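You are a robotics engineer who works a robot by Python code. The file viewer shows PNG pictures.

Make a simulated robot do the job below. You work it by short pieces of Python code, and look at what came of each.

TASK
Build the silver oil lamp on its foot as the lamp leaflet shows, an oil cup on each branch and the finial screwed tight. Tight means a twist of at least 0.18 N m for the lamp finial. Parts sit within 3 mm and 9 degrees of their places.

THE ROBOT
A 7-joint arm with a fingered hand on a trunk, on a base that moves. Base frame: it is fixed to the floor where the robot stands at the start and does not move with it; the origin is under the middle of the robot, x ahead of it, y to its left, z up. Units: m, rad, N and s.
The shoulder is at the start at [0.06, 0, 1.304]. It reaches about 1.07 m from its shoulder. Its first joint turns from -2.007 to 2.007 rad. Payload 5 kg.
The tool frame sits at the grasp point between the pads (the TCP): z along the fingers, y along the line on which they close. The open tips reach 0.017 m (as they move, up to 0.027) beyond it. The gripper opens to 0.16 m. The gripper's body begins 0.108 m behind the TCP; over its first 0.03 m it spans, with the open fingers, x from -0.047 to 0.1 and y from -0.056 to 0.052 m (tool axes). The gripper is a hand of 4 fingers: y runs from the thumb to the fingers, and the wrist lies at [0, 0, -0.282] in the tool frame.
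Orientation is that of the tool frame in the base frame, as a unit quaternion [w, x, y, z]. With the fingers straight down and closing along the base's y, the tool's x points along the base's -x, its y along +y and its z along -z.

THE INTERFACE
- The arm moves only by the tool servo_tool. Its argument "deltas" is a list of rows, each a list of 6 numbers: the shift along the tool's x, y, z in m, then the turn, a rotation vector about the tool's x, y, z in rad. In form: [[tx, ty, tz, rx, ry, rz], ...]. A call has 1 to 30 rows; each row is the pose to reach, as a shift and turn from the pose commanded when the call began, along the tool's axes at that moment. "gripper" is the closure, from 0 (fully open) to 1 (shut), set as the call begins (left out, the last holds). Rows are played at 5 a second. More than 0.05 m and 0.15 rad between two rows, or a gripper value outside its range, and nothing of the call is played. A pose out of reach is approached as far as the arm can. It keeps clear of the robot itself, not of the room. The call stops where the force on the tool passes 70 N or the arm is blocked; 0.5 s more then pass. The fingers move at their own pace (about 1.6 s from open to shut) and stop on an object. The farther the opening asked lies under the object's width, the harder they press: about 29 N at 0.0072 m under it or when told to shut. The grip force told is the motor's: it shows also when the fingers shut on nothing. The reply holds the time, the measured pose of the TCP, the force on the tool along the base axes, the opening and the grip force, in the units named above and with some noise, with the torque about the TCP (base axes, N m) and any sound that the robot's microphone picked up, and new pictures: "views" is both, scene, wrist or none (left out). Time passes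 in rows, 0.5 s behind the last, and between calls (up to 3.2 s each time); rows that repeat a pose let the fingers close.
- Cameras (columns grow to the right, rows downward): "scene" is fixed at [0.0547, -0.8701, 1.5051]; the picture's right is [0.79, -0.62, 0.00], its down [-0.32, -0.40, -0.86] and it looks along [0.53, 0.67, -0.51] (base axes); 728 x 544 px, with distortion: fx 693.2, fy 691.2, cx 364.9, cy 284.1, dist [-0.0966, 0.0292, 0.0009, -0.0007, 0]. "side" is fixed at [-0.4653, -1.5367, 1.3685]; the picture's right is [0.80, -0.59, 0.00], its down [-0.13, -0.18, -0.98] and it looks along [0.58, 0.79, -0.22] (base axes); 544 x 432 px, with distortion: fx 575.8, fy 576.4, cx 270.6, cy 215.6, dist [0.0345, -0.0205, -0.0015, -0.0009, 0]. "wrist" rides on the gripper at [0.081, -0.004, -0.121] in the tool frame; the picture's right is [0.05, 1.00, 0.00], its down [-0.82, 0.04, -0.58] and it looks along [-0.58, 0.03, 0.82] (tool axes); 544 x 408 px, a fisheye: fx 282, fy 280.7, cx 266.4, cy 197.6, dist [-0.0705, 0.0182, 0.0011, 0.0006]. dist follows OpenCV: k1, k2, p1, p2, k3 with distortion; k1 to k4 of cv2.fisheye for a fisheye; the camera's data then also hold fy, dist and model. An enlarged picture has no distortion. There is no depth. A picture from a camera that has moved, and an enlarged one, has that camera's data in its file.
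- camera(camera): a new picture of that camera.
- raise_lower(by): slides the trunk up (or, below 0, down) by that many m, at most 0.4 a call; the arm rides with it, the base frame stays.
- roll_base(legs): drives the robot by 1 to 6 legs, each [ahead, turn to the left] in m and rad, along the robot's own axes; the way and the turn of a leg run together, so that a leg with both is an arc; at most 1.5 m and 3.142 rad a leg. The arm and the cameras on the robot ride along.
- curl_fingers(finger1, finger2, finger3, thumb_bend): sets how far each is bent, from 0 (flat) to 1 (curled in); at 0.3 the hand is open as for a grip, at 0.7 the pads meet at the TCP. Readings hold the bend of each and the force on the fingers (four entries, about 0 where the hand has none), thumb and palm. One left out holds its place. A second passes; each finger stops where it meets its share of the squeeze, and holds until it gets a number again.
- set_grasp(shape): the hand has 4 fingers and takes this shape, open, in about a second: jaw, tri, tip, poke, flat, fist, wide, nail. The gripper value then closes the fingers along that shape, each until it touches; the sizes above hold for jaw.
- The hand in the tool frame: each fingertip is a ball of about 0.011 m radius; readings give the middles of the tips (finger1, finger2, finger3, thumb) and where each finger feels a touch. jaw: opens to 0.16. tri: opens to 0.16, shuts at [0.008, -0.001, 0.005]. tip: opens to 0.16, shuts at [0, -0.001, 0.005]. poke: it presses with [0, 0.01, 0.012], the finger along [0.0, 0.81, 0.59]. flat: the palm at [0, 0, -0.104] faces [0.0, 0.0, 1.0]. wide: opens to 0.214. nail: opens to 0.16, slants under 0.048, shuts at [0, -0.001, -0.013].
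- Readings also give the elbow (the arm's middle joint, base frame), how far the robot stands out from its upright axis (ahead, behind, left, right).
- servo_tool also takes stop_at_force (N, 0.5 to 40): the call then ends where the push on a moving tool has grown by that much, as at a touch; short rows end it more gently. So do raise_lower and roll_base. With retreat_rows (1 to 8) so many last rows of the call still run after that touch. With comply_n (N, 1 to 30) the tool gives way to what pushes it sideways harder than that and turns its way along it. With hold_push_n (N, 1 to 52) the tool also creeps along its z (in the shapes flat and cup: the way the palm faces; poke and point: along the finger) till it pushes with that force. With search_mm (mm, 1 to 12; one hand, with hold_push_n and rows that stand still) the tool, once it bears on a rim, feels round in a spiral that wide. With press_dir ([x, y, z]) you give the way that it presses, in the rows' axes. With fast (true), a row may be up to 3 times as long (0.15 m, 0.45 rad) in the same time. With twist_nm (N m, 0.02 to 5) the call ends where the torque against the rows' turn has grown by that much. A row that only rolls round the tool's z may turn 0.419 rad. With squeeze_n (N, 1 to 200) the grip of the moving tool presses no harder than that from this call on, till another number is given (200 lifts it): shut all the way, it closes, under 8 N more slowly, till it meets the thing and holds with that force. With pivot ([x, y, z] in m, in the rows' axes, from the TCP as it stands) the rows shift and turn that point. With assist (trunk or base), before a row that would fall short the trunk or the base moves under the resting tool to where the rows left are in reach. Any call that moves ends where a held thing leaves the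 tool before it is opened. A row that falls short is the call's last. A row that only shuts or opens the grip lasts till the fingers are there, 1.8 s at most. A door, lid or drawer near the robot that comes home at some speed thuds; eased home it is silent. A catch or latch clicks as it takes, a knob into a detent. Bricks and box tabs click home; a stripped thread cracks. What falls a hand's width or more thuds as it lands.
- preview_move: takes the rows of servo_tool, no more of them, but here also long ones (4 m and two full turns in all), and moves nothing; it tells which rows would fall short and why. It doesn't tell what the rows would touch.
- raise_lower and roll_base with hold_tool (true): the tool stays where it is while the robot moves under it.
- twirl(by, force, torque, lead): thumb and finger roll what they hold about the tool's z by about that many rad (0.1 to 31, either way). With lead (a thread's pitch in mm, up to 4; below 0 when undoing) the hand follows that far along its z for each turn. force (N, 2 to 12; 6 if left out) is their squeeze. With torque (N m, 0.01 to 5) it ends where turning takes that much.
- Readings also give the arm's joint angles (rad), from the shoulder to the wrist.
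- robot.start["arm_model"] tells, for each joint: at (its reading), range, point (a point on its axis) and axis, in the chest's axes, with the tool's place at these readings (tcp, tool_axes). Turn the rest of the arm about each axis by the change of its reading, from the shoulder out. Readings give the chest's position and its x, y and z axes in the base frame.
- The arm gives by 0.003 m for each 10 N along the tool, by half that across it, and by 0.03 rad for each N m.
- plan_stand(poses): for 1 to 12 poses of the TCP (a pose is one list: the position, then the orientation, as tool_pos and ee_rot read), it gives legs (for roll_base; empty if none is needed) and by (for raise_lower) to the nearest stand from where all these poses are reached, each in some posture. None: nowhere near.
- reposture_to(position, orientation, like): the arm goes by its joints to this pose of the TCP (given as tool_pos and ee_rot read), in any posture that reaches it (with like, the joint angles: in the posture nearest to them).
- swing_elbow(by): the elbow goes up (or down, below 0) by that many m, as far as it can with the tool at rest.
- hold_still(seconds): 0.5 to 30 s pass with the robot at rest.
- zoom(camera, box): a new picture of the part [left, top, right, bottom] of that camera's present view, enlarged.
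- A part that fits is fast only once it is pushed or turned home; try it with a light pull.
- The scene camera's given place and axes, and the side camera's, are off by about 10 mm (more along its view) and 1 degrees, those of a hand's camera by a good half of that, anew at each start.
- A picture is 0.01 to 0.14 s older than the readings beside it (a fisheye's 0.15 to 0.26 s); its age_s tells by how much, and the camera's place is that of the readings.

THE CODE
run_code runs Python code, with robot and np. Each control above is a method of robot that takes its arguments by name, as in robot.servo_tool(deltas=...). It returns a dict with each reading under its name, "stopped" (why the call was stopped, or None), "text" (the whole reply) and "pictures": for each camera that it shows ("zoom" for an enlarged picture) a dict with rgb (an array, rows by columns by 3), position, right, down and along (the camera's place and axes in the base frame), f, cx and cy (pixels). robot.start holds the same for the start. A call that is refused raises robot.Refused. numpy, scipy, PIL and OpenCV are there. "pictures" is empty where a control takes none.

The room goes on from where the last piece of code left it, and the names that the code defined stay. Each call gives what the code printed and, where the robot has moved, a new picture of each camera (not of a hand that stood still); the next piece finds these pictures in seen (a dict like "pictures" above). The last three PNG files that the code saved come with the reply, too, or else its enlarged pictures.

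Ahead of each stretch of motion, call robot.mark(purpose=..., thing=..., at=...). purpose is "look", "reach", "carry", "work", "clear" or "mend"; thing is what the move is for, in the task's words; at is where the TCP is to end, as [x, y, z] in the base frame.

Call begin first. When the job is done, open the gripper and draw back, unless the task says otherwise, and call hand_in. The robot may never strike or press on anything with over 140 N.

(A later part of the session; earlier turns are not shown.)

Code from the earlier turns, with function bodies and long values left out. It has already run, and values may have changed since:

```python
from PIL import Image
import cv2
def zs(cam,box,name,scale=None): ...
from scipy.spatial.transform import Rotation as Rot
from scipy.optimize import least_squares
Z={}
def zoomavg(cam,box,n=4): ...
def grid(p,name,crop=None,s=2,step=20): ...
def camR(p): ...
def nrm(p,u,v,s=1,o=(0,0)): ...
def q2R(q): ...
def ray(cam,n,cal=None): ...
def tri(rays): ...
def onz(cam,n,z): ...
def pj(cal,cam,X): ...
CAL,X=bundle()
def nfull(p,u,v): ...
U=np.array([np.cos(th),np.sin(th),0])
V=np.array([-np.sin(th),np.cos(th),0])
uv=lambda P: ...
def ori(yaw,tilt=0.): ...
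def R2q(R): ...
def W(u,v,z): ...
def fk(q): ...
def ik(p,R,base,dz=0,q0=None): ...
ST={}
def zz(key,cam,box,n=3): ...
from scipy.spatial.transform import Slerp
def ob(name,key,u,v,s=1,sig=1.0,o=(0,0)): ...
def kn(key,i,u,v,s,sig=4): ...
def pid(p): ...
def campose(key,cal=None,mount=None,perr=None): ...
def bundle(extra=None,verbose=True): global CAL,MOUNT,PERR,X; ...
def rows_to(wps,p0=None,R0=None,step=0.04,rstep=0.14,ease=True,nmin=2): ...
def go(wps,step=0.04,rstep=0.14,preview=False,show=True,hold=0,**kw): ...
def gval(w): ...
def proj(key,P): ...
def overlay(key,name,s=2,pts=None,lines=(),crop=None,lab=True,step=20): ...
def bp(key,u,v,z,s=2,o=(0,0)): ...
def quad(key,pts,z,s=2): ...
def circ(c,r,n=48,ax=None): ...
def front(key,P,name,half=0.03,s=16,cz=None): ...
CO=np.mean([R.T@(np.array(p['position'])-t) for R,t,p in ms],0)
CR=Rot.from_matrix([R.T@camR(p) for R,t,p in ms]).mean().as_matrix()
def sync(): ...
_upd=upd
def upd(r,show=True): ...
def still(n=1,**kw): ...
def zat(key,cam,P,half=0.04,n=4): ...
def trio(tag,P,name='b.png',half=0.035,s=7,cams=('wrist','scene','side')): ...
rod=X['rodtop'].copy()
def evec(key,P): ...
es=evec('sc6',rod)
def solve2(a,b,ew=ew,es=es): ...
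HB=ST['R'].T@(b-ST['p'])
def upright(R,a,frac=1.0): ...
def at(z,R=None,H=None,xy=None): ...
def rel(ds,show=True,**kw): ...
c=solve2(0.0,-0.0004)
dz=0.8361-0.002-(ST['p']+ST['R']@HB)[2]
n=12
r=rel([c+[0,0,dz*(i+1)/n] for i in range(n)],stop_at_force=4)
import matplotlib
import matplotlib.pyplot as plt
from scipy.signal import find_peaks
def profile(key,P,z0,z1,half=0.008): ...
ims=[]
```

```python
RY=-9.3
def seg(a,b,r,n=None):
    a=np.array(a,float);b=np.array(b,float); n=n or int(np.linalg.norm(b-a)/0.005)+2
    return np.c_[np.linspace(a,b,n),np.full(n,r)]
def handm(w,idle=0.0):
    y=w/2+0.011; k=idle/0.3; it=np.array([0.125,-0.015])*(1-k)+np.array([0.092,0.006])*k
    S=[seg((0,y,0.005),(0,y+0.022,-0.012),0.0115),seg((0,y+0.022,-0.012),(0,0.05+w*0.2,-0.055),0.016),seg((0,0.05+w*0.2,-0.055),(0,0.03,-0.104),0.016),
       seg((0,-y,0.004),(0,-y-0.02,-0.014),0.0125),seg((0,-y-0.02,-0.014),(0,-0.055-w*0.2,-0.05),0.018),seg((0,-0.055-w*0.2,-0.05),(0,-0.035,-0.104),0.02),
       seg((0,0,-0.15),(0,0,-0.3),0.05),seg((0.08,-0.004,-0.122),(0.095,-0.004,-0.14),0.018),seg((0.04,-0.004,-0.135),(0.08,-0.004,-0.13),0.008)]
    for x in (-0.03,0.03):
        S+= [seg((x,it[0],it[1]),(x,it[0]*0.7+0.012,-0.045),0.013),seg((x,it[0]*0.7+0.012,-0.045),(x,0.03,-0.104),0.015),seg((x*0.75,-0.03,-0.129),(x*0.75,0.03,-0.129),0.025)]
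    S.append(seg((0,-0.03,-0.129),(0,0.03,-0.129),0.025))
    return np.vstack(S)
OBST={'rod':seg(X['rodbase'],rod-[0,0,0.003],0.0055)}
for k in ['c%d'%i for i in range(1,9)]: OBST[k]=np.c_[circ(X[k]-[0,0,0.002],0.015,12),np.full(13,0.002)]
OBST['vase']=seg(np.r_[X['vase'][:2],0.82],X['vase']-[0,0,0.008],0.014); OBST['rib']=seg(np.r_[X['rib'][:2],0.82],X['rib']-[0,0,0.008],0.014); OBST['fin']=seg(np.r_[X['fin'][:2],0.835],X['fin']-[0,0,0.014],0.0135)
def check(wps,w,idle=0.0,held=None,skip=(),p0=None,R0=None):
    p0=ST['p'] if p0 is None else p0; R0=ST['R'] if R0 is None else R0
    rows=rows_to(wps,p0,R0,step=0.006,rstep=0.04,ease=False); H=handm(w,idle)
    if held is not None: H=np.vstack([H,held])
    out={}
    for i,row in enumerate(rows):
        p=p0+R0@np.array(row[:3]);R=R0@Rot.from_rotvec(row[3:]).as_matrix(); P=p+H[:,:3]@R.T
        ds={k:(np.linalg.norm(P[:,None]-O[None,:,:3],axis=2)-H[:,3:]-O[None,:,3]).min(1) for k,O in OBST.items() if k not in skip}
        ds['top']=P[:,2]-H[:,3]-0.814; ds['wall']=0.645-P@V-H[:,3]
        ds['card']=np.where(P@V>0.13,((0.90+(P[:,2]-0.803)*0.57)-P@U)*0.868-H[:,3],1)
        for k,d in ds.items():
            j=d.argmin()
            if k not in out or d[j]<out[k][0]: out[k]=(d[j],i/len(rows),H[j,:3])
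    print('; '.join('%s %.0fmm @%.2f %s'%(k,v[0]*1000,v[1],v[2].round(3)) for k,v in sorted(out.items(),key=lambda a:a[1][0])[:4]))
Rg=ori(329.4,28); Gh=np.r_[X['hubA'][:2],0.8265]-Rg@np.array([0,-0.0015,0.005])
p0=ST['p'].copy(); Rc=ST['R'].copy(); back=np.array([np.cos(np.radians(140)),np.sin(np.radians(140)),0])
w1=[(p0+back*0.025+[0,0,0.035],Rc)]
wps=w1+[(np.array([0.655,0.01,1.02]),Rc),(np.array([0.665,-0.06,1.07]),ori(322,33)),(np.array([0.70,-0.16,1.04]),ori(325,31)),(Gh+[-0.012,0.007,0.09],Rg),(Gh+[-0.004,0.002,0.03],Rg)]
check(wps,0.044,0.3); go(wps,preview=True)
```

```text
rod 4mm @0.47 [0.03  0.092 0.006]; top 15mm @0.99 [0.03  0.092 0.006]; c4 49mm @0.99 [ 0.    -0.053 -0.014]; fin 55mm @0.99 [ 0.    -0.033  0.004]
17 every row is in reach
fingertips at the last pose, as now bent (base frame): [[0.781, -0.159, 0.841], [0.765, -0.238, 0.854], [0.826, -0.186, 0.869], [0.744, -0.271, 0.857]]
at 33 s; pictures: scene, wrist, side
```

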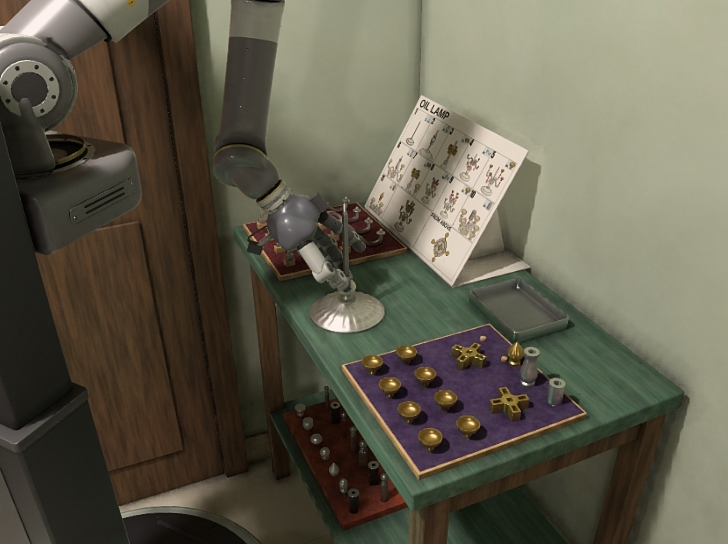

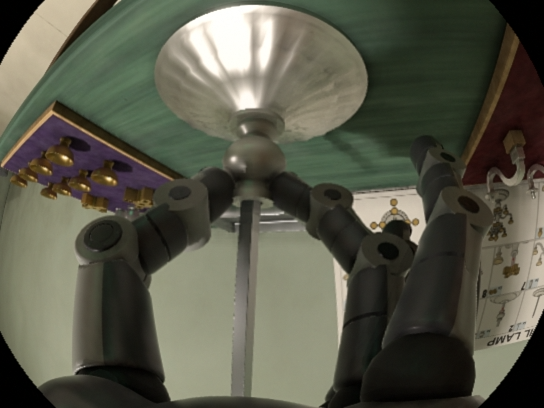

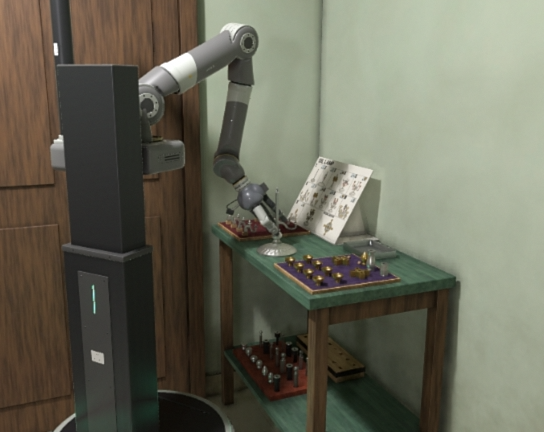

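```python
wps=w1+[(np.array([0.675,0.012,1.04]),ori(322,30)),(np.array([0.68,-0.03,1.085]),ori(324,28)),(np.array([0.705,-0.14,1.07]),ori(327,28)),(Gh+[-0.012,0.007,0.09],Rg),(Gh+[-0.004,0.002,0.03],Rg)]
check(wps,0.044,0.3); go(wps,preview=True)
robot.mark(purpose='clear',thing='bulb sleeve',at=[float(a) for a in w1[0][0]])
r=still(1,gripper=gval(0.044)); print(r['fingertips'])
robot.mark(purpose='reach',thing='lower hub (leaflet step 3)',at=[float(a) for a in Gh])
r=go(wps); print(r['fingertips'],r['bend'])
def hubl(c,yaw,h=0.0183):
    R=Rot.from_euler('z',yaw,degrees=True).as_matrix(); L=[]
    a,b=0.029,0.00625
    for k in range(2):
        Rk=R@Rot.from_euler('z',90*k,degrees=True).as_matrix()
        L.append(c+np.array([[a,b,0],[a,-b,0],[-a,-b,0],[-a,b,0],[a,b,0]])@Rk.T)
        for sx in(-1,1):
            for sy in(-1,1): L.append(c+np.array([[sx*a,sy*b,0],[sx*a,sy*b,-h]])@Rk.T)
    s=0.0045; L.append(c+np.array([[s,s,0],[s,-s,0],[-s,-s,0],[-s,s,0],[s,s,0]])@R.T)
    return L
zat('w10','wrist',X['hubA'],0.055); overlay('w10','a.png',lines=hubl(X['hubA'],14.4))
```

```text
rod 14mm @0.00 [ 0.    -0.033  0.004]; top 15mm @0.99 [0.03  0.092 0.006]; c4 49mm @0.99 [ 0.    -0.053 -0.014]; fin 55mm @0.99 [ 0.    -0.033  0.004]
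17 every row is in reach
fingertips at the last pose, as now bent (base frame): [[0.781, -0.159, 0.841], [0.765, -0.238, 0.854], [0.826, -0.186, 0.869], [0.744, -0.271, 0.857]]
t 34.4 p [0.6971, 0.0043, 0.8789] F [-0.22, -0.12, -0.23] M [0.01, 0.01, 0.0] w 0.0445 gf 0.1 stop None 
[[0.0298, 0.1235, -0.0146], [0.0009, 0.0318, 0.005], [-0.0296, 0.1233, -0.0126], [0.0005, -0.0345, 0.0046]]
t 38.3 p [0.7509, -0.2516, 0.8575] F [-0.7, 0.5, 0.5] M [-0.01, 0.0, -0.01] w 0.0446 gf 0.1 stop None 
   err [-2.2764  0.3289 -1.6051] rot [ 0.001  -0.0019 -0.0058] q [1.351, 1.045, 0.377, 1.939, -2.641, 0.419, 0.583]
[[0.0299, 0.1218, -0.0134], [0.0009, 0.0318, 0.005], [-0.0296, 0.1233, -0.0126], [0.0005, -0.0345, 0.0046]] [0.03, 0.59, 0.02, 0.59]
at 38 s; pictures: scene, wrist, side, a.png
```

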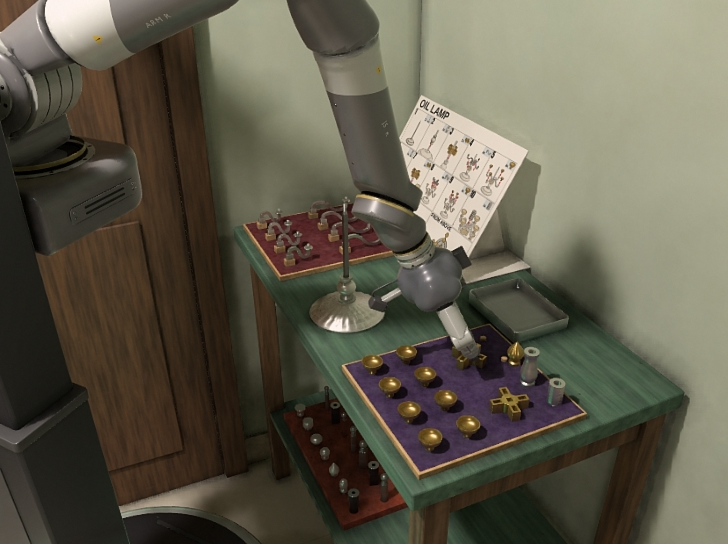

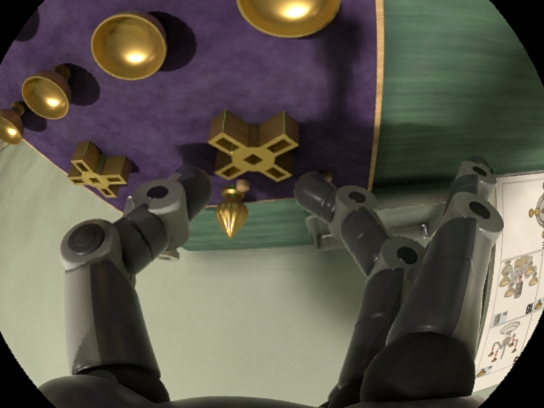

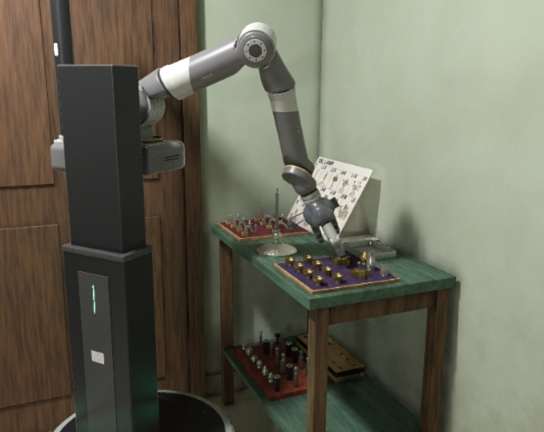

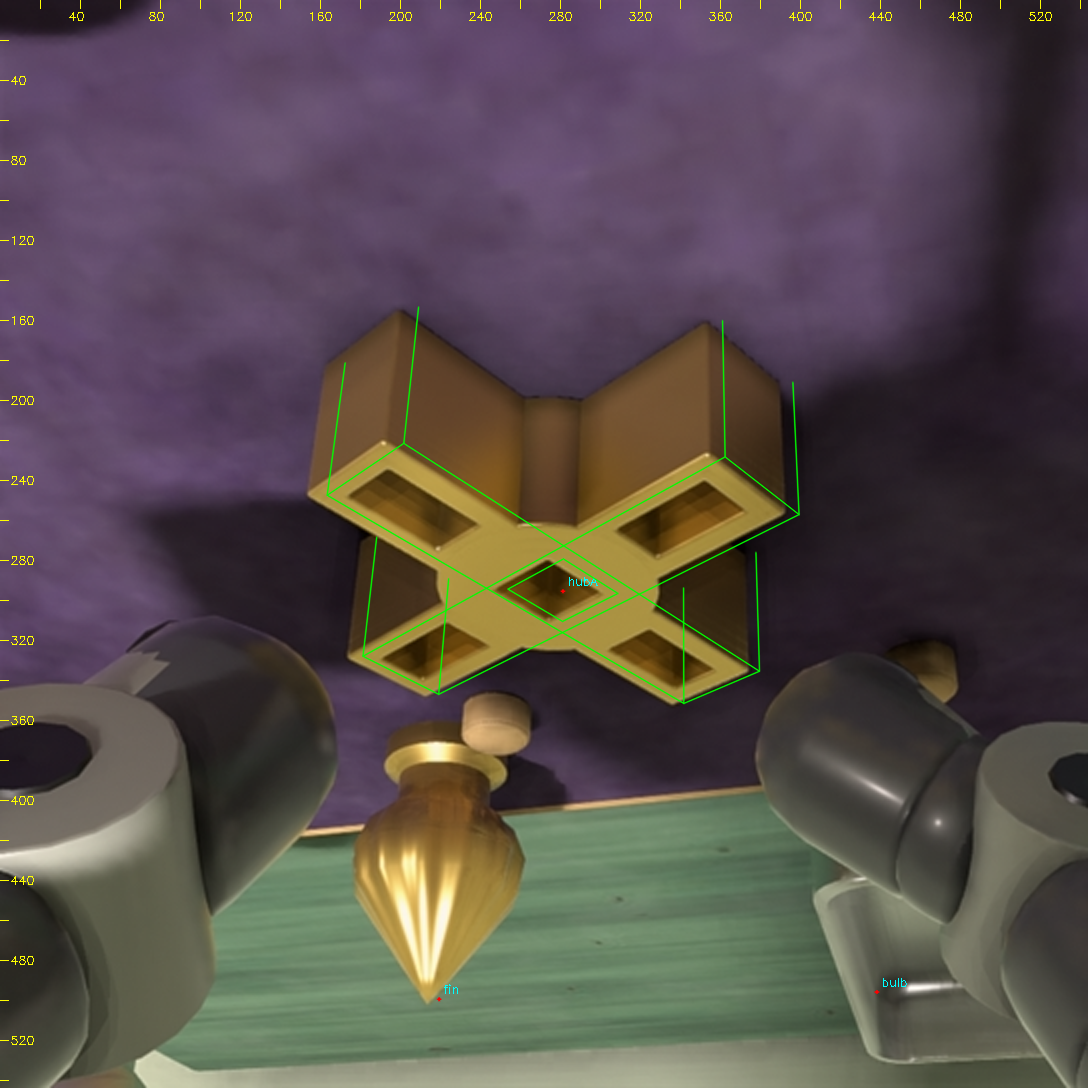

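```python
pp=ST['p'].copy(); sync(); print((ST['p']-pp)*1000)
zat('w10','wrist',X['hubA'],0.055); overlay('w10','a.png',lines=hubl(X['hubA'],14.4)); print(Z['w10']['age_s'])
```

```text
[0. 0. 0.]
0.159
at 38 s; pictures: a.png
```

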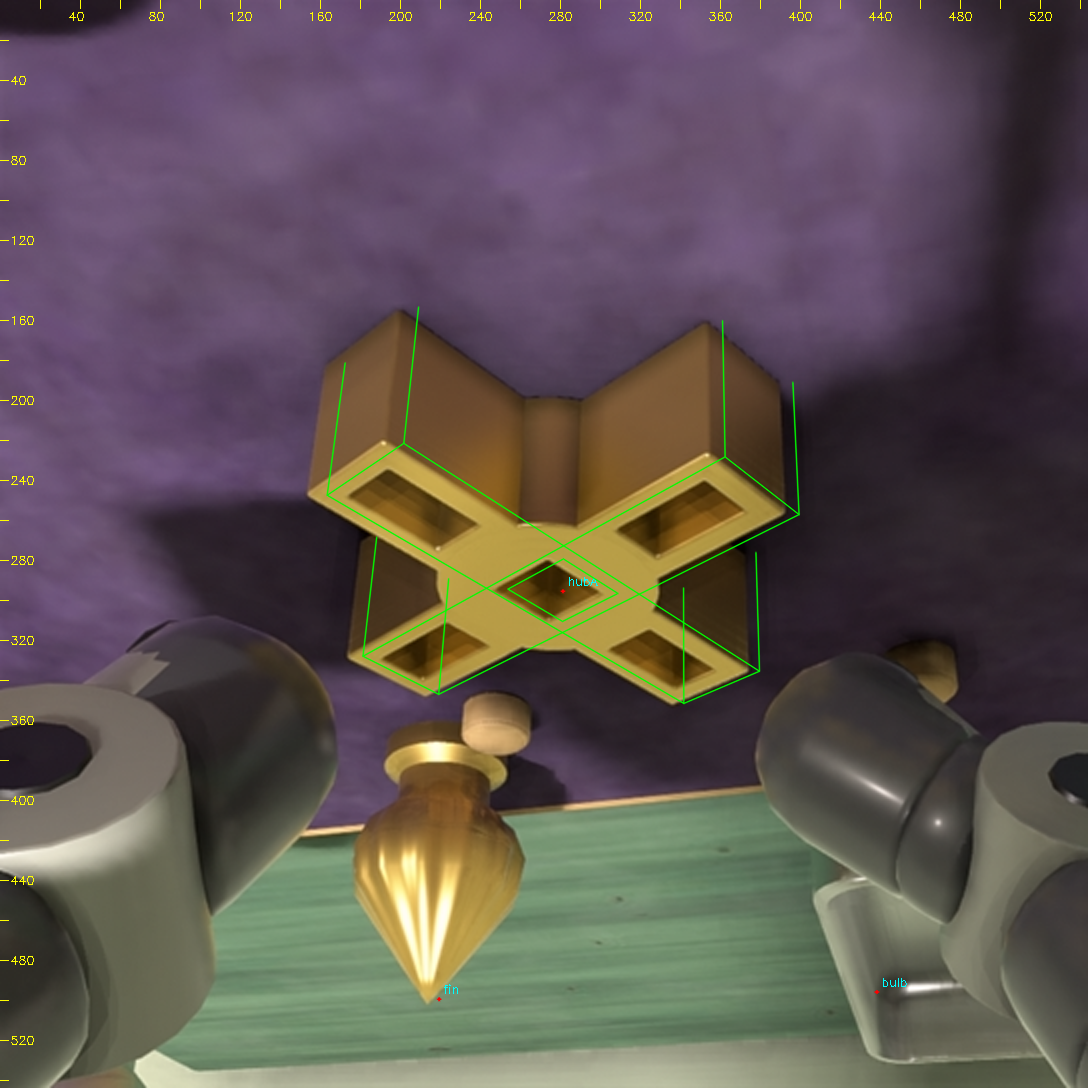

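```python
pp=ST['p'].copy(); r=upd(robot.hold_still(seconds=0.5)); print((ST['p']-pp)*1000, (np.array(r['tool_pos'])-ST['p'])*1000)
zat('w10b','wrist',X['hubA'],0.055); overlay('w10b','a.png',lines=hubl(X['hubA'],14.4))
```

```text
t 38.9 p [0.7512, -0.2517, 0.857] F [-0.13, -0.29, -0.01] M [-0.01, -0.04, -0.03] w 0.0446 gf 0.2 stop None 
[ 0.7975  0.3954 -1.1707] [-0.7802  0.1731 -1.139 ]
at 39 s; pictures: scene, wrist, side, a.png
```

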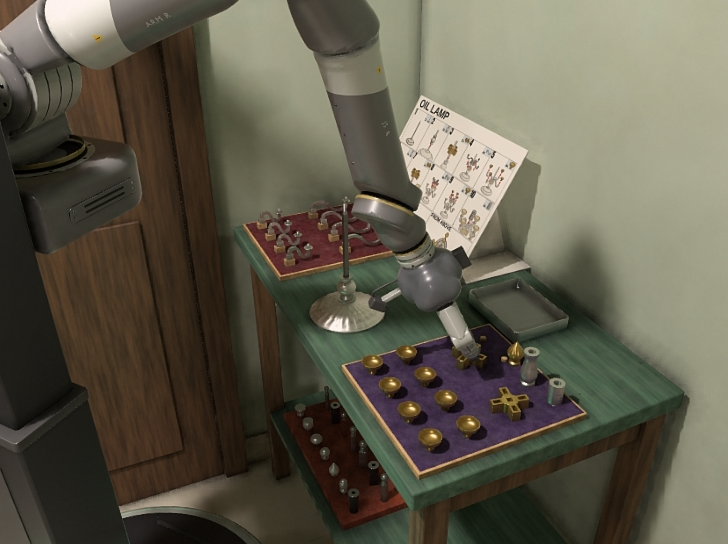

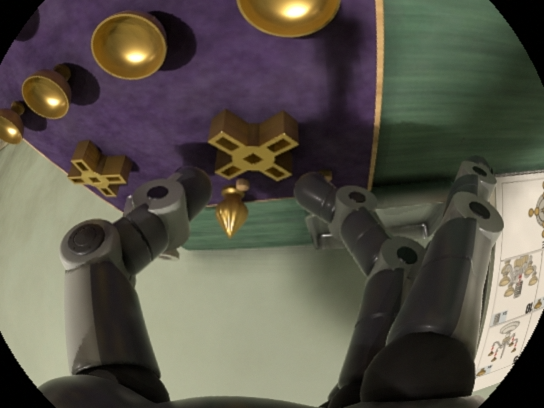

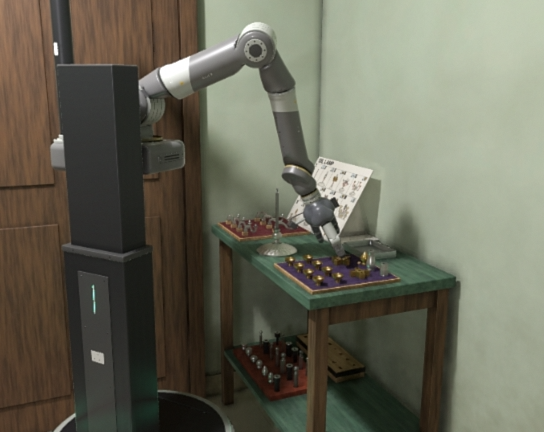

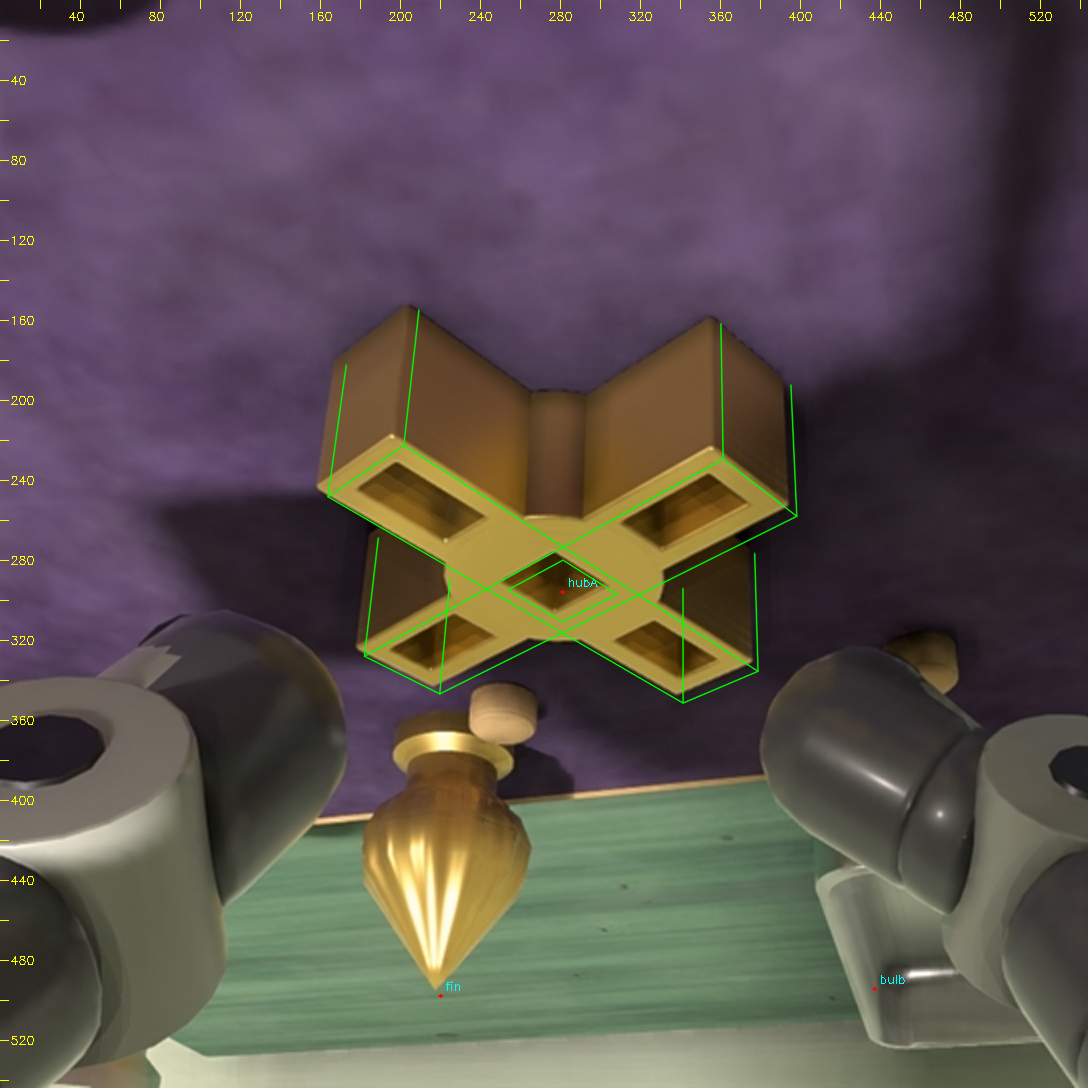

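```python
def readings(r):
    p=robot.camera(camera='wrist')['pictures']['wrist']; Rc=camR(p)@CR.T; pc=np.array(p['position'])-Rc@CO
    return (np.array(r['tool_pos'])+pc)/2, Rot.from_matrix([q2R(r['ee_rot']),Rc]).mean().as_matrix()
def upd(r,show=True,pred=None,wp=0.3):
    _upd(r,show); p,R=readings(r)
    if pred is not None and not r['stopped'] and np.linalg.norm(pred[0]-p)<0.003:
        if show: print('   vs commanded',(p-pred[0])*1000,Rot.from_matrix(R@pred[1].T).as_rotvec())
        p=p*(1-wp)+pred[0]*wp
    ST['p']=p; ST['R']=R; return r
def play(rows,show=True,wp=0.3,**kw):
    d=np.array(rows[-1]); pred=(ST['p']+ST['R']@d[:3],ST['R']@Rot.from_rotvec(d[3:]).as_matrix())
    return upd(robot.servo_tool(deltas=rows,**kw),show,pred,wp)
def go(wps,step=0.04,rstep=0.14,preview=False,show=True,hold=0,**kw):
    rows=rows_to(wps,step=step,rstep=rstep); rows+=[rows[-1]]*hold
    assert len(rows)<=30,len(rows)
    if preview:
        print(len(rows),robot.preview_move(deltas=rows)['text'].split('\nfingertips')[0]); return
    r=play(rows,show,**kw)
    if show: print('   q',r['joint angles'])
    return r
def rel(ds,show=True,**kw):
    rows=[[float(a) for a in ST['R'].T@np.asarray(d,float)]+[0,0,0] for d in ds]
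    return play(rows,show,wp=0.5,**kw)
def still(n=1,**kw): return play([[0]*6]*n,wp=0.6,**kw)
def zz(key,cam,box,n=3):
    p=zoomavg(cam,box,n); p['tp']=ST['p'].copy(); p['tR']=ST['R'].copy(); p['tips']=np.array(ST['r']['fingertips'])
    if cam=='wrist': p['position']=ST['p']+ST['R']@CO; p['_R']=ST['R']@CR
    Z[key]=p; return p
ST['p'],ST['R']=readings(ST['r'])
zat('w10b','wrist',X['hubA'],0.055); print(ST['p'])
r=go([(Gh,Rg)],step=0.012)
r=still(1,gripper=gval(0.012),squeeze_n=16); print(r['fingertips'],r['bend'],r['finger forces'],r.get('touch'))
Rh=ST['R'].copy(); HB=Rh.T@(np.r_[X['hubA'][:2],0.8138]-ST['p']); print(HB)
zat('w11','wrist',X['hubA'],0.045); overlay('w11','a.png',lines=hubl(X['hubA'],14.4))
```

```text
[ 0.7516 -0.2518  0.8576]
t 40.2 p [0.7594, -0.2549, 0.832] F [0.0, -0.3, 0.1] M [0.01, -0.04, -0.01] w 0.0446 gf 0.0 stop None 
   vs commanded [ 1.6531 -0.3478  1.2194] [ 0.0045 -0.0007  0.0029]
   q [1.351, 1.117, 0.377, 1.881, -2.669, 0.428, 0.574]
t 41.5 p [0.7594, -0.2549, 0.8318] F [-0.07, -0.03, -0.29] M [0.04, 0.02, 0.03] w 0.026 gf 7.1 stop None 
   vs commanded [ 0.4391 -0.047   0.1982] [ 0.0014 -0.0003  0.    ]
[[0.0299, 0.1101, -0.0027], [0.0002, 0.0214, 0.0065], [-0.0299, 0.1089, -0.003], [0.0001, -0.0264, 0.0037]] [0.13, 0.65, 0.15, 0.63] [0.0, 6.5, 0.0, 0.0, 5.6, 0.0] [None, [0.0003, 0.0141, 0.0086], None, [-0.0012, -0.0174, 0.0038]]
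[ 0.0075 -0.0021  0.0164]
at 41 s; pictures: scene, wrist, side, a.png
```

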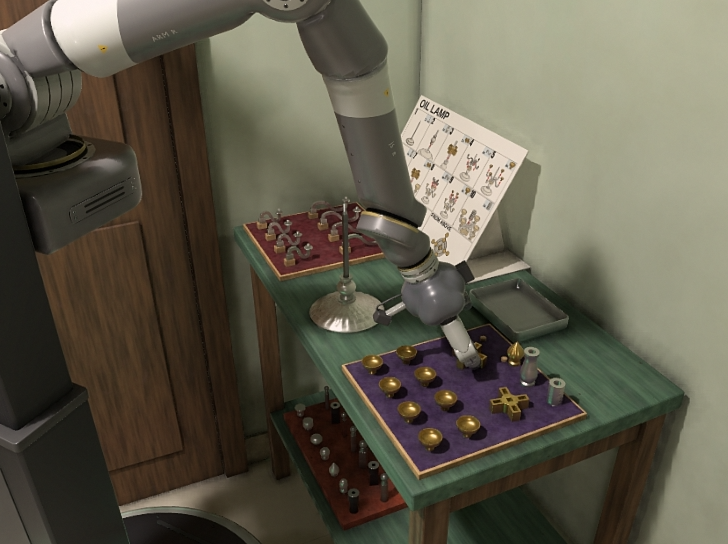

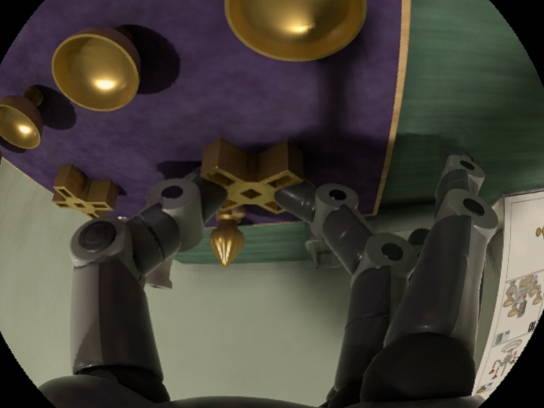

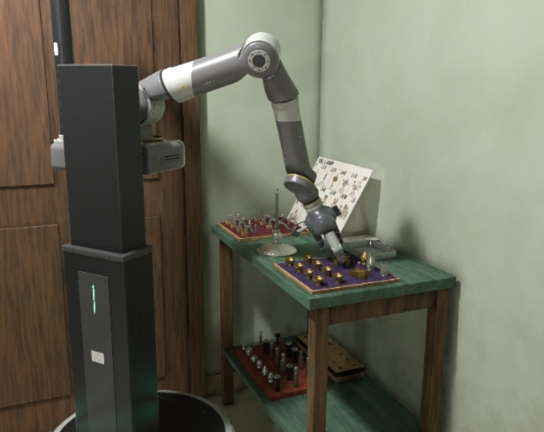

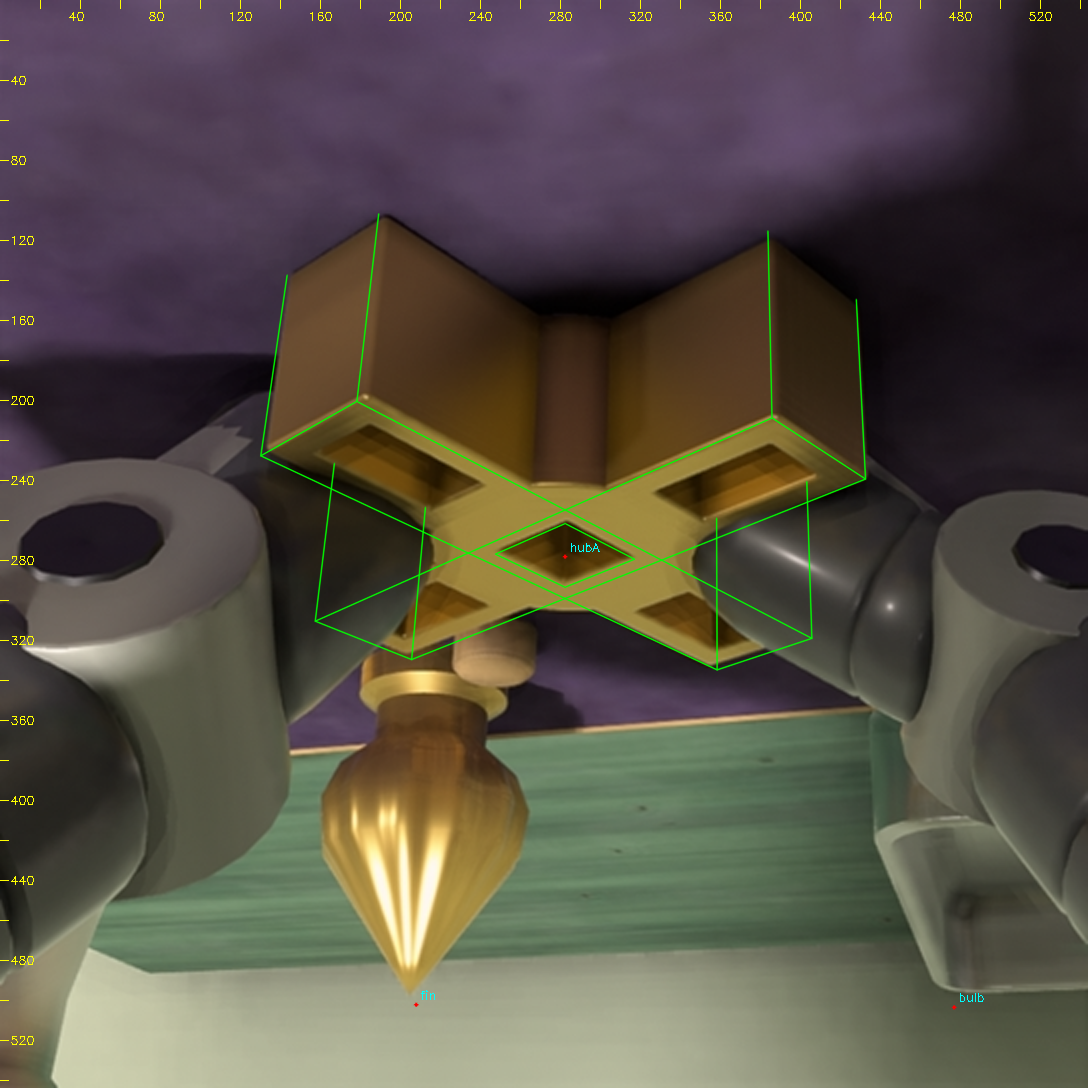

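```python
Rh=Rot.from_euler('z',RY-14.4,degrees=True).as_matrix()@ST['R']; Rc=ST['R'].copy(); p0=ST['p'].copy()
tgt=at(rod[2]+0.007)[0]
robot.mark(purpose='carry',thing='lower hub onto the rod',at=[float(a) for a in at(0.8825)[0]])
Rm=Slerp([0,1],Rot.from_matrix([Rc,Rh]))
wps=[(p0+[0,0,0.04],Rc),(p0*0.8+tgt*0.2+[0,0,0.12],Rm(0.3).as_matrix()),(np.r_[(p0*0.45+tgt*0.55)[:2],tgt[2]+0.025],Rm(0.7).as_matrix()),(tgt+[0,0,0.014],Rh),(tgt,Rh)]
check(wps,0.026,0.3); 
r=go(wps,step=0.035); print(r['fingertips'],r['finger forces'])
b=ST['p']+ST['R']@HB
zat('w12','wrist',b,0.045); overlay('w12','a.png',lines=hubl(b+[0,0,0.0183],RY))
trio('12',rod+[0,0,0.008])
```

```text
top -8mm @0.00 [0.03  0.092 0.006]; rod 15mm @0.99 [ 0.    -0.024  0.004]; c4 43mm @0.00 [ 0.    -0.05  -0.028]; fin 47mm @0.01 [ 0.    -0.024  0.004]
t 44.9 p [0.7014, 0.0028, 1.052] F [-0.2, 0.5, -1.7] M [-0.02, 0.01, 0.0] w 0.0253 gf 15.5 stop None 
   vs commanded [ 2.0519  0.9222 -0.6722] [-0.0072  0.004  -0.001 ]
   q [0.642, 0.424, 0.34, 2.332, -1.532, 0.661, 0.545]
[[0.03, 0.0938, 0.0038], [-0.0003, 0.0201, 0.0056], [-0.0299, 0.0948, 0.0043], [0.0009, -0.0234, 0.0034]] [0.1, 14.0, 0.0, 0.1, 13.4, 0.1]
at 45 s; pictures: scene, wrist, side, a.png, b.png
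```

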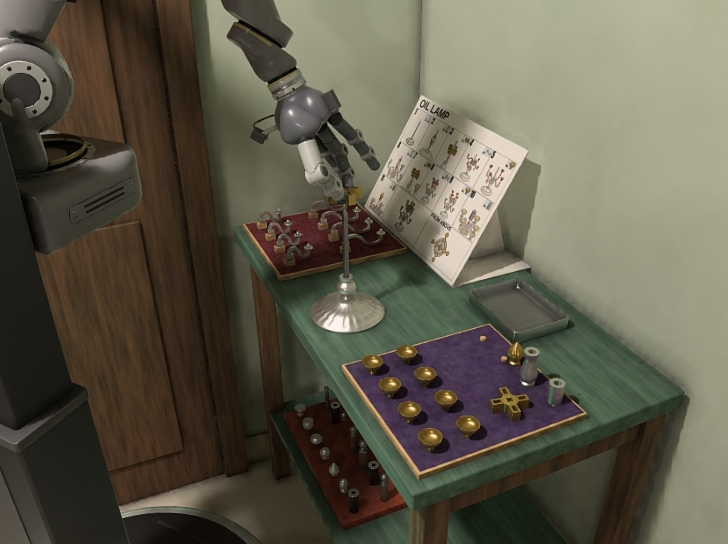

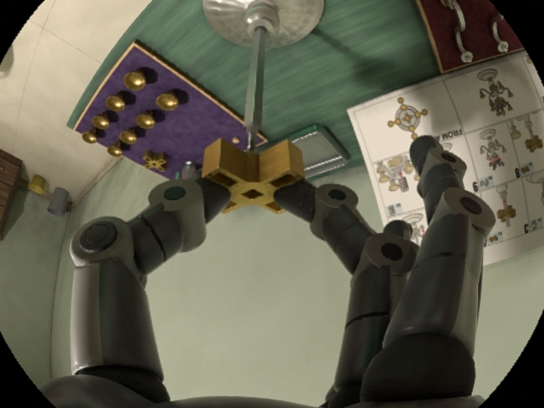

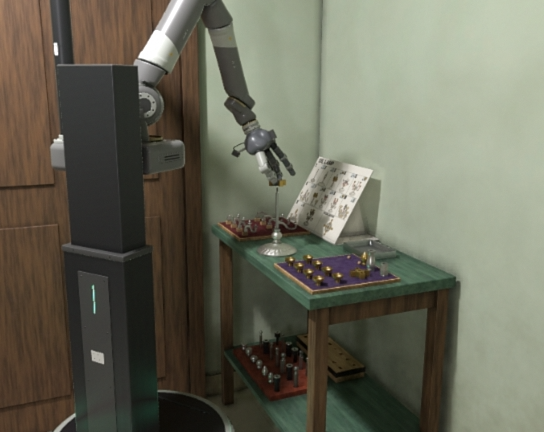

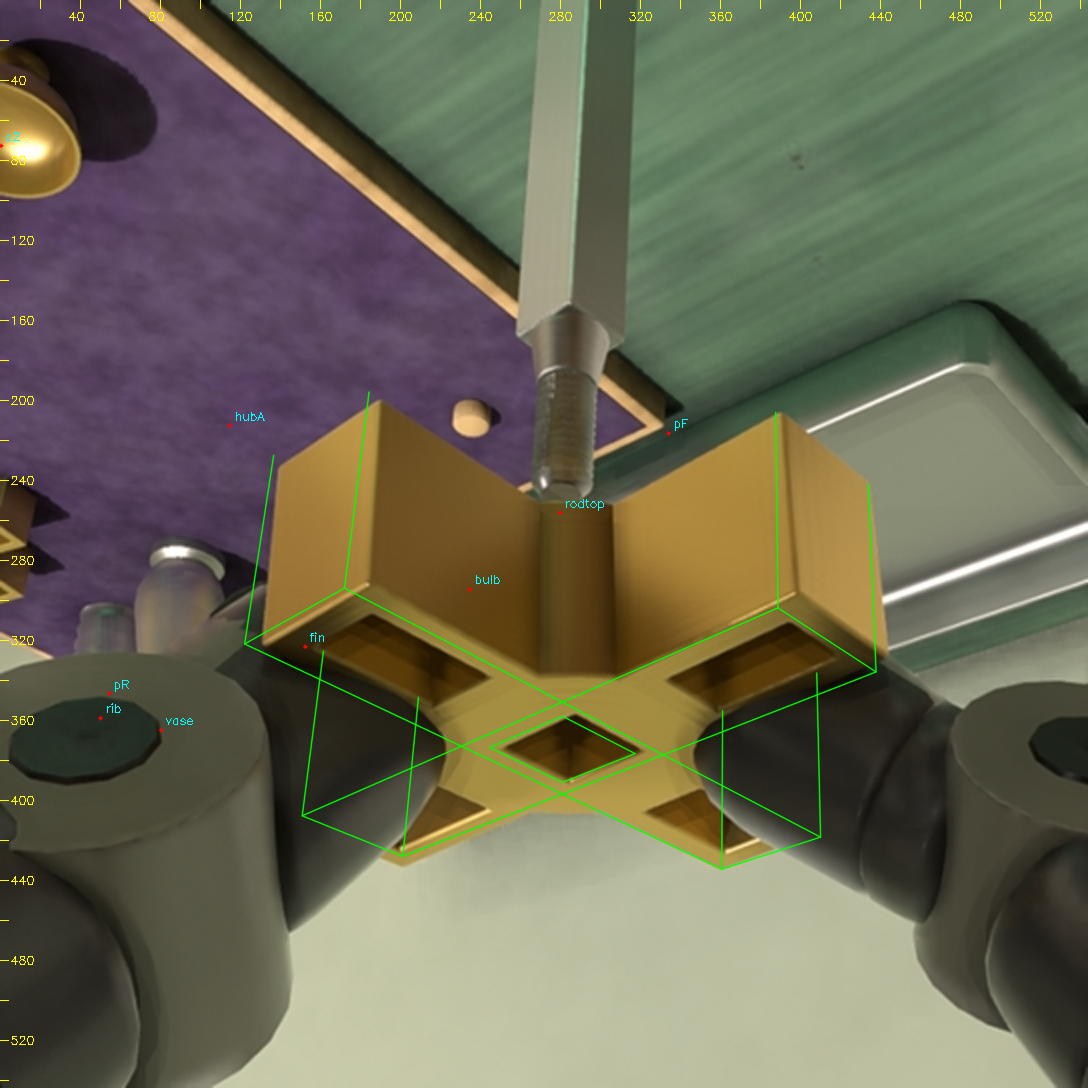

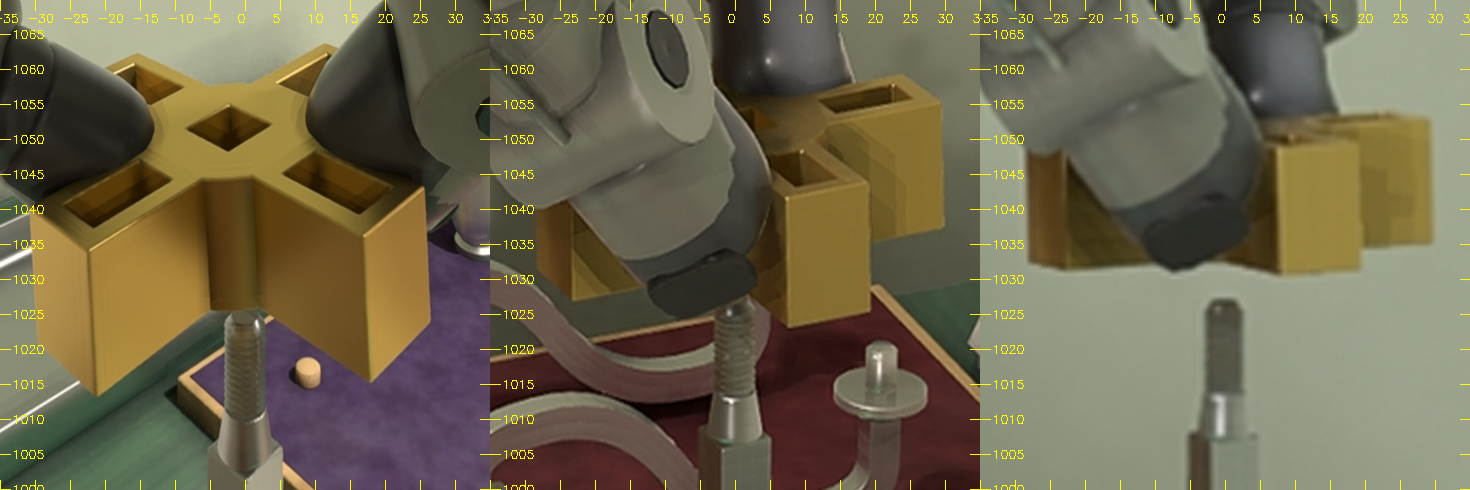

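```python
def px(key,u,v,s=2,o=(0,0)): return nrm(Z[key],u,v,s,o)
def fr(key,P,u,v,half=0.035,s=7,col=0):
    """pixel of a front() panel -> normalized camera coordinates"""
    e=evec(key,P); n=int(half*2000*s); G=P+e*((u-col*n+0.5)/s/1000-half)-np.array([0,0,1.])*((v+0.5)/s/1000-half)
    C,R=campose(key); x=(G-C)@R; return x[:2]/x[2]
def rigid(obs,fixed,p0,R0,wkey=None,sp=0.01,sr=0.2):
    """obs: (model pt,key,n,sig_m); fixed: (world pt,key,n,sig_m). returns object pose, tool pose"""
    def cp(key,x):
        C,R=campose(key)
        if Z[key]['cam']=='wrist':
            D=Rot.from_rotvec(x[9:12]).as_matrix(); return ST['p']+D@(C-ST['p'])+x[6:9],D@R
        return C,R
    def f(x):
        p=p0+x[:3];R=Rot.from_rotvec(x[3:6]).as_matrix()@R0; r=[x[:3]/sp,x[3:6]/sr,x[6:9]/0.0007,x[9:12]/0.002]
        for P,key,n,sg in [(p+R@np.array(o[0]),)+tuple(o[1:]) for o in obs]+list(fixed):
            C,Rc=cp(key,x); xc=(P-C)@Rc; r.append((xc[:2]/xc[2]-n)*xc[2]/sg)
        return np.concatenate(r)
    s=least_squares(f,np.zeros(12),x_scale=0.001,loss='soft_l1'); x=s.x
    print('fit cost %.1f'%s.cost,'dp',x[:3]*1000,'rot deg',np.degrees(x[3:6]),'tool corr',x[6:9]*1000,x[9:12]); print('  res',np.linalg.norm(s.fun[12:].reshape(-1,2),axis=1).round(1))
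    return p0+x[:3],Rot.from_rotvec(x[3:6]).as_matrix()@R0,ST['p']+x[6:9],Rot.from_rotvec(x[9:12]).as_matrix()@ST['R']
def Rz(d): return Rot.from_euler('z',d,degrees=True).as_matrix()
a_,b_,h_,s_=0.029,0.00625,0.0183,0.0045
P=rod+[0,0,0.008]
obs=[(m,'w12',px('w12',*q),0.0002) for m,q in [((-a_,b_,h_),(370,581)),((-a_,b_,0),(380,400)),((-a_,-b_,h_),(262,645)),((-a_,-b_,0),(278,466)),((-b_,a_,h_),(795,592)),((-b_,a_,0),(781,411)),((b_,a_,h_),(888,658)),((b_,a_,0),(869,483)),((b_,-a_,h_),(402,867)),((a_,-b_,h_),(724,870)),((0,0,h_),(572,749))]]
obs+=[(m,'sc12',fr('sc12',P,*q,col=1),0.0002) for m,q in [((-b_,-a_,h_),(786,194)),((-b_,-a_,0),(788,327)),((b_,-a_,h_),(869,181)),((b_,-a_,0),(871,311)),((a_,-b_,h_),(942,97)),((a_,-b_,0),(944,224)),((a_,b_,h_),(905,73)),((-a_,-b_,0),(572,301)),((-a_,b_,0),(537,268))]]
obs+=[(m,'si12',fr('si12',P,*q,col=2),0.0004) for m,q in [((-b_,-a_,h_),(1278,147)),((-b_,-a_,0),(1278,275)),((b_,-a_,h_),(1360,141)),((b_,-a_,0),(1362,271)),((a_,-b_,h_),(1431,117)),((a_,-b_,0),(1434,244)),((-a_,-b_,0),(1064,270))]]
ZS=1.0078
sh=np.r_[rod[:2],ZS]
fixed=[(sh,'w12',px('w12',570.5,337),0.0002),(X['pF'],'w12',px('w12',664,427),0.0005)]
po,Ro,tp,tR=rigid(obs,fixed,ST['p']+ST['R']@HB,Rz(RY))
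print((po-rod)*1000,Rot.from_matrix(Ro).as_euler('xyz',degrees=True))
print('rod lateral in scene/side', [ (k,profile(k,rod,0.99,1.003)[2]) for k in ('sc12','si12')])
```

```text
fit cost 32.6 dp [ 0.0427 -0.4901  0.4468] rot deg [-2.9882  1.1246 -2.1196] tool corr [-0.5621  0.3544  0.7177] [-0.0001 -0.0052  0.0002]
  res [1.8 2.7 0.7 2.5 1.9 1.8 0.7 2.2 0.6 2.3 0.4 0.8 1.1 1.7 1.2 1.2 3.1 1.9 1.4 1.5 1.4 1.3 1.1 0.9 1.4 0.9 1.2 6.9 1.1]
[1.4054 0.0269 6.995 ] [ -3.1417   0.5686 -11.4358]
rod lateral in scene/side [('sc12', np.float64(53.78503563799036)), ('si12', np.float64(52.845664220850225))]
at 45 s; pictures: none, as the robot has not moved
```

```python
ew=evec('wr12',rod); po[:2]=(rod+solve2(-0.0013,0.00095,ew,es))[:2]
HB=ST['R'].T@(po-ST['p']); HR=ST['R'].T@Ro; Rh=Rz(RY)@HR.T
r=go([at(1.0305),at(1.029),at(1.0125)],step=0.005,rstep=0.03,stop_at_force=3,hold=1)
print((ST['p']+ST['R']@HB-rod)*1000)
trio('13',rod+[0,0,-0.01])
```

```text
t 46.8 p [0.7011, 0.003, 1.0294] F [-0.2, -0.2, -2.2] M [-0.01, 0.01, -0.01] w 0.0253 gf 15.8 stop None 
   vs commanded [ 1.5858  0.9596 -0.8462] [ 0.0032 -0.0011  0.0033]
   q [0.661, 0.45, 0.309, 2.367, -1.679, 0.546, 0.703]
[  1.1349   0.7264 -14.9925]
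at 47 s; pictures: scene, wrist, side, b.png
```

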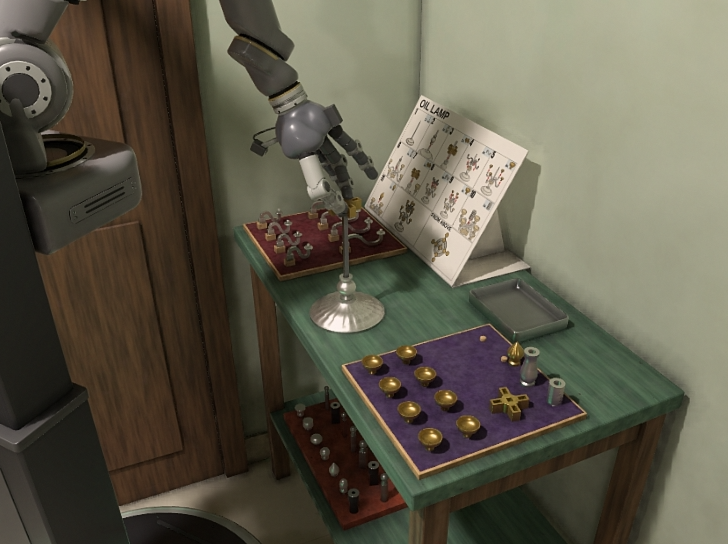

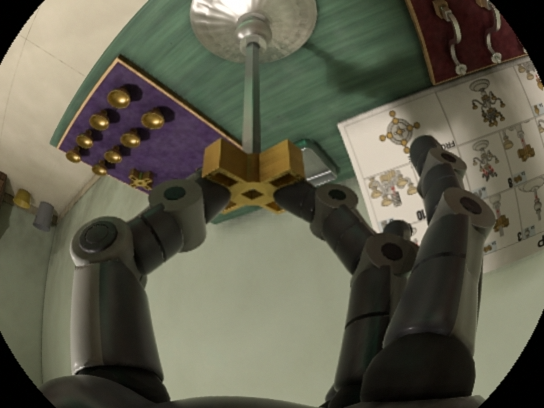

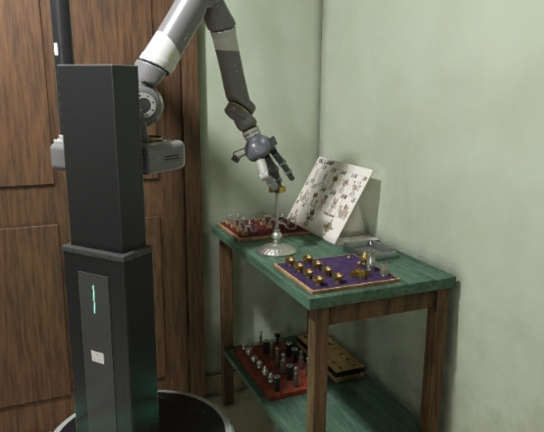

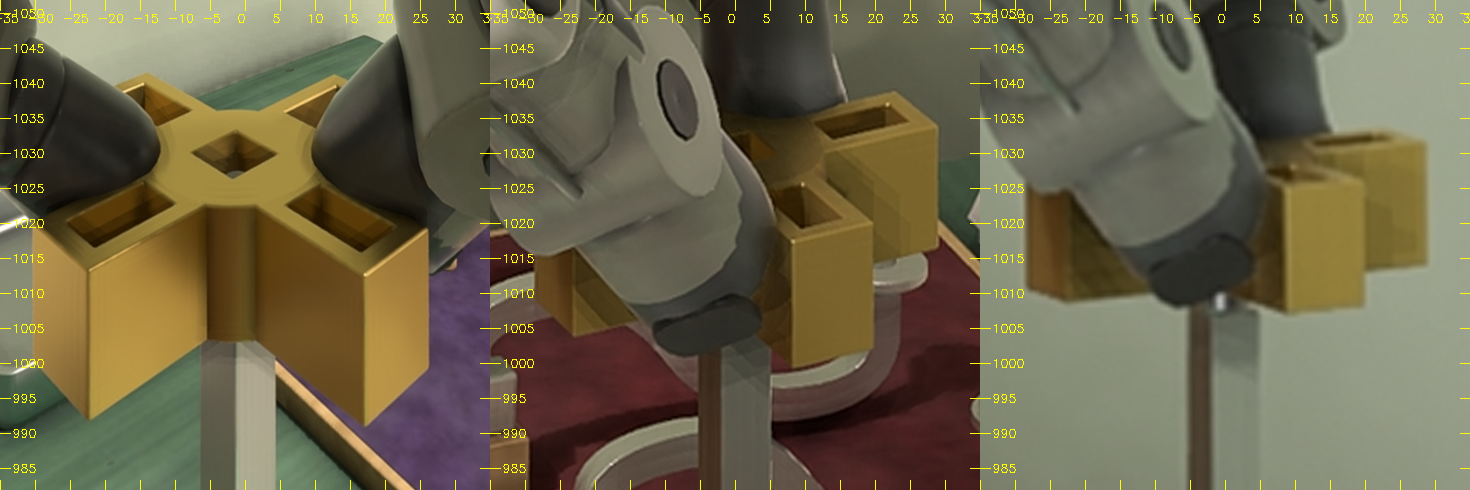

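```python
c=solve2(0.0006,-0.00025,ew,es)
r=rel([c+[0,0,-0.001],c+[0,0,-0.003],c+[0,0,-0.006],c+[0,0,-0.010],c+[0,0,-0.015],c+[0,0,-0.02]],stop_at_force=4)
print((ST['p']+ST['R']@HB-rod)*1000)
trio('14',rod+[0,0,-0.02])
```

```text
t 48.4 p [0.698, 0.0019, 1.0098] F [-0.5, 0.9, -2.0] M [-0.01, -0.02, -0.02] w 0.0254 gf 16.5 stop None 
   vs commanded [-0.936   0.6627 -0.1643] [-0.      0.0002 -0.0008]
[  0.1377   0.7636 -35.0745]
at 48 s; pictures: scene, wrist, side, b.png
```

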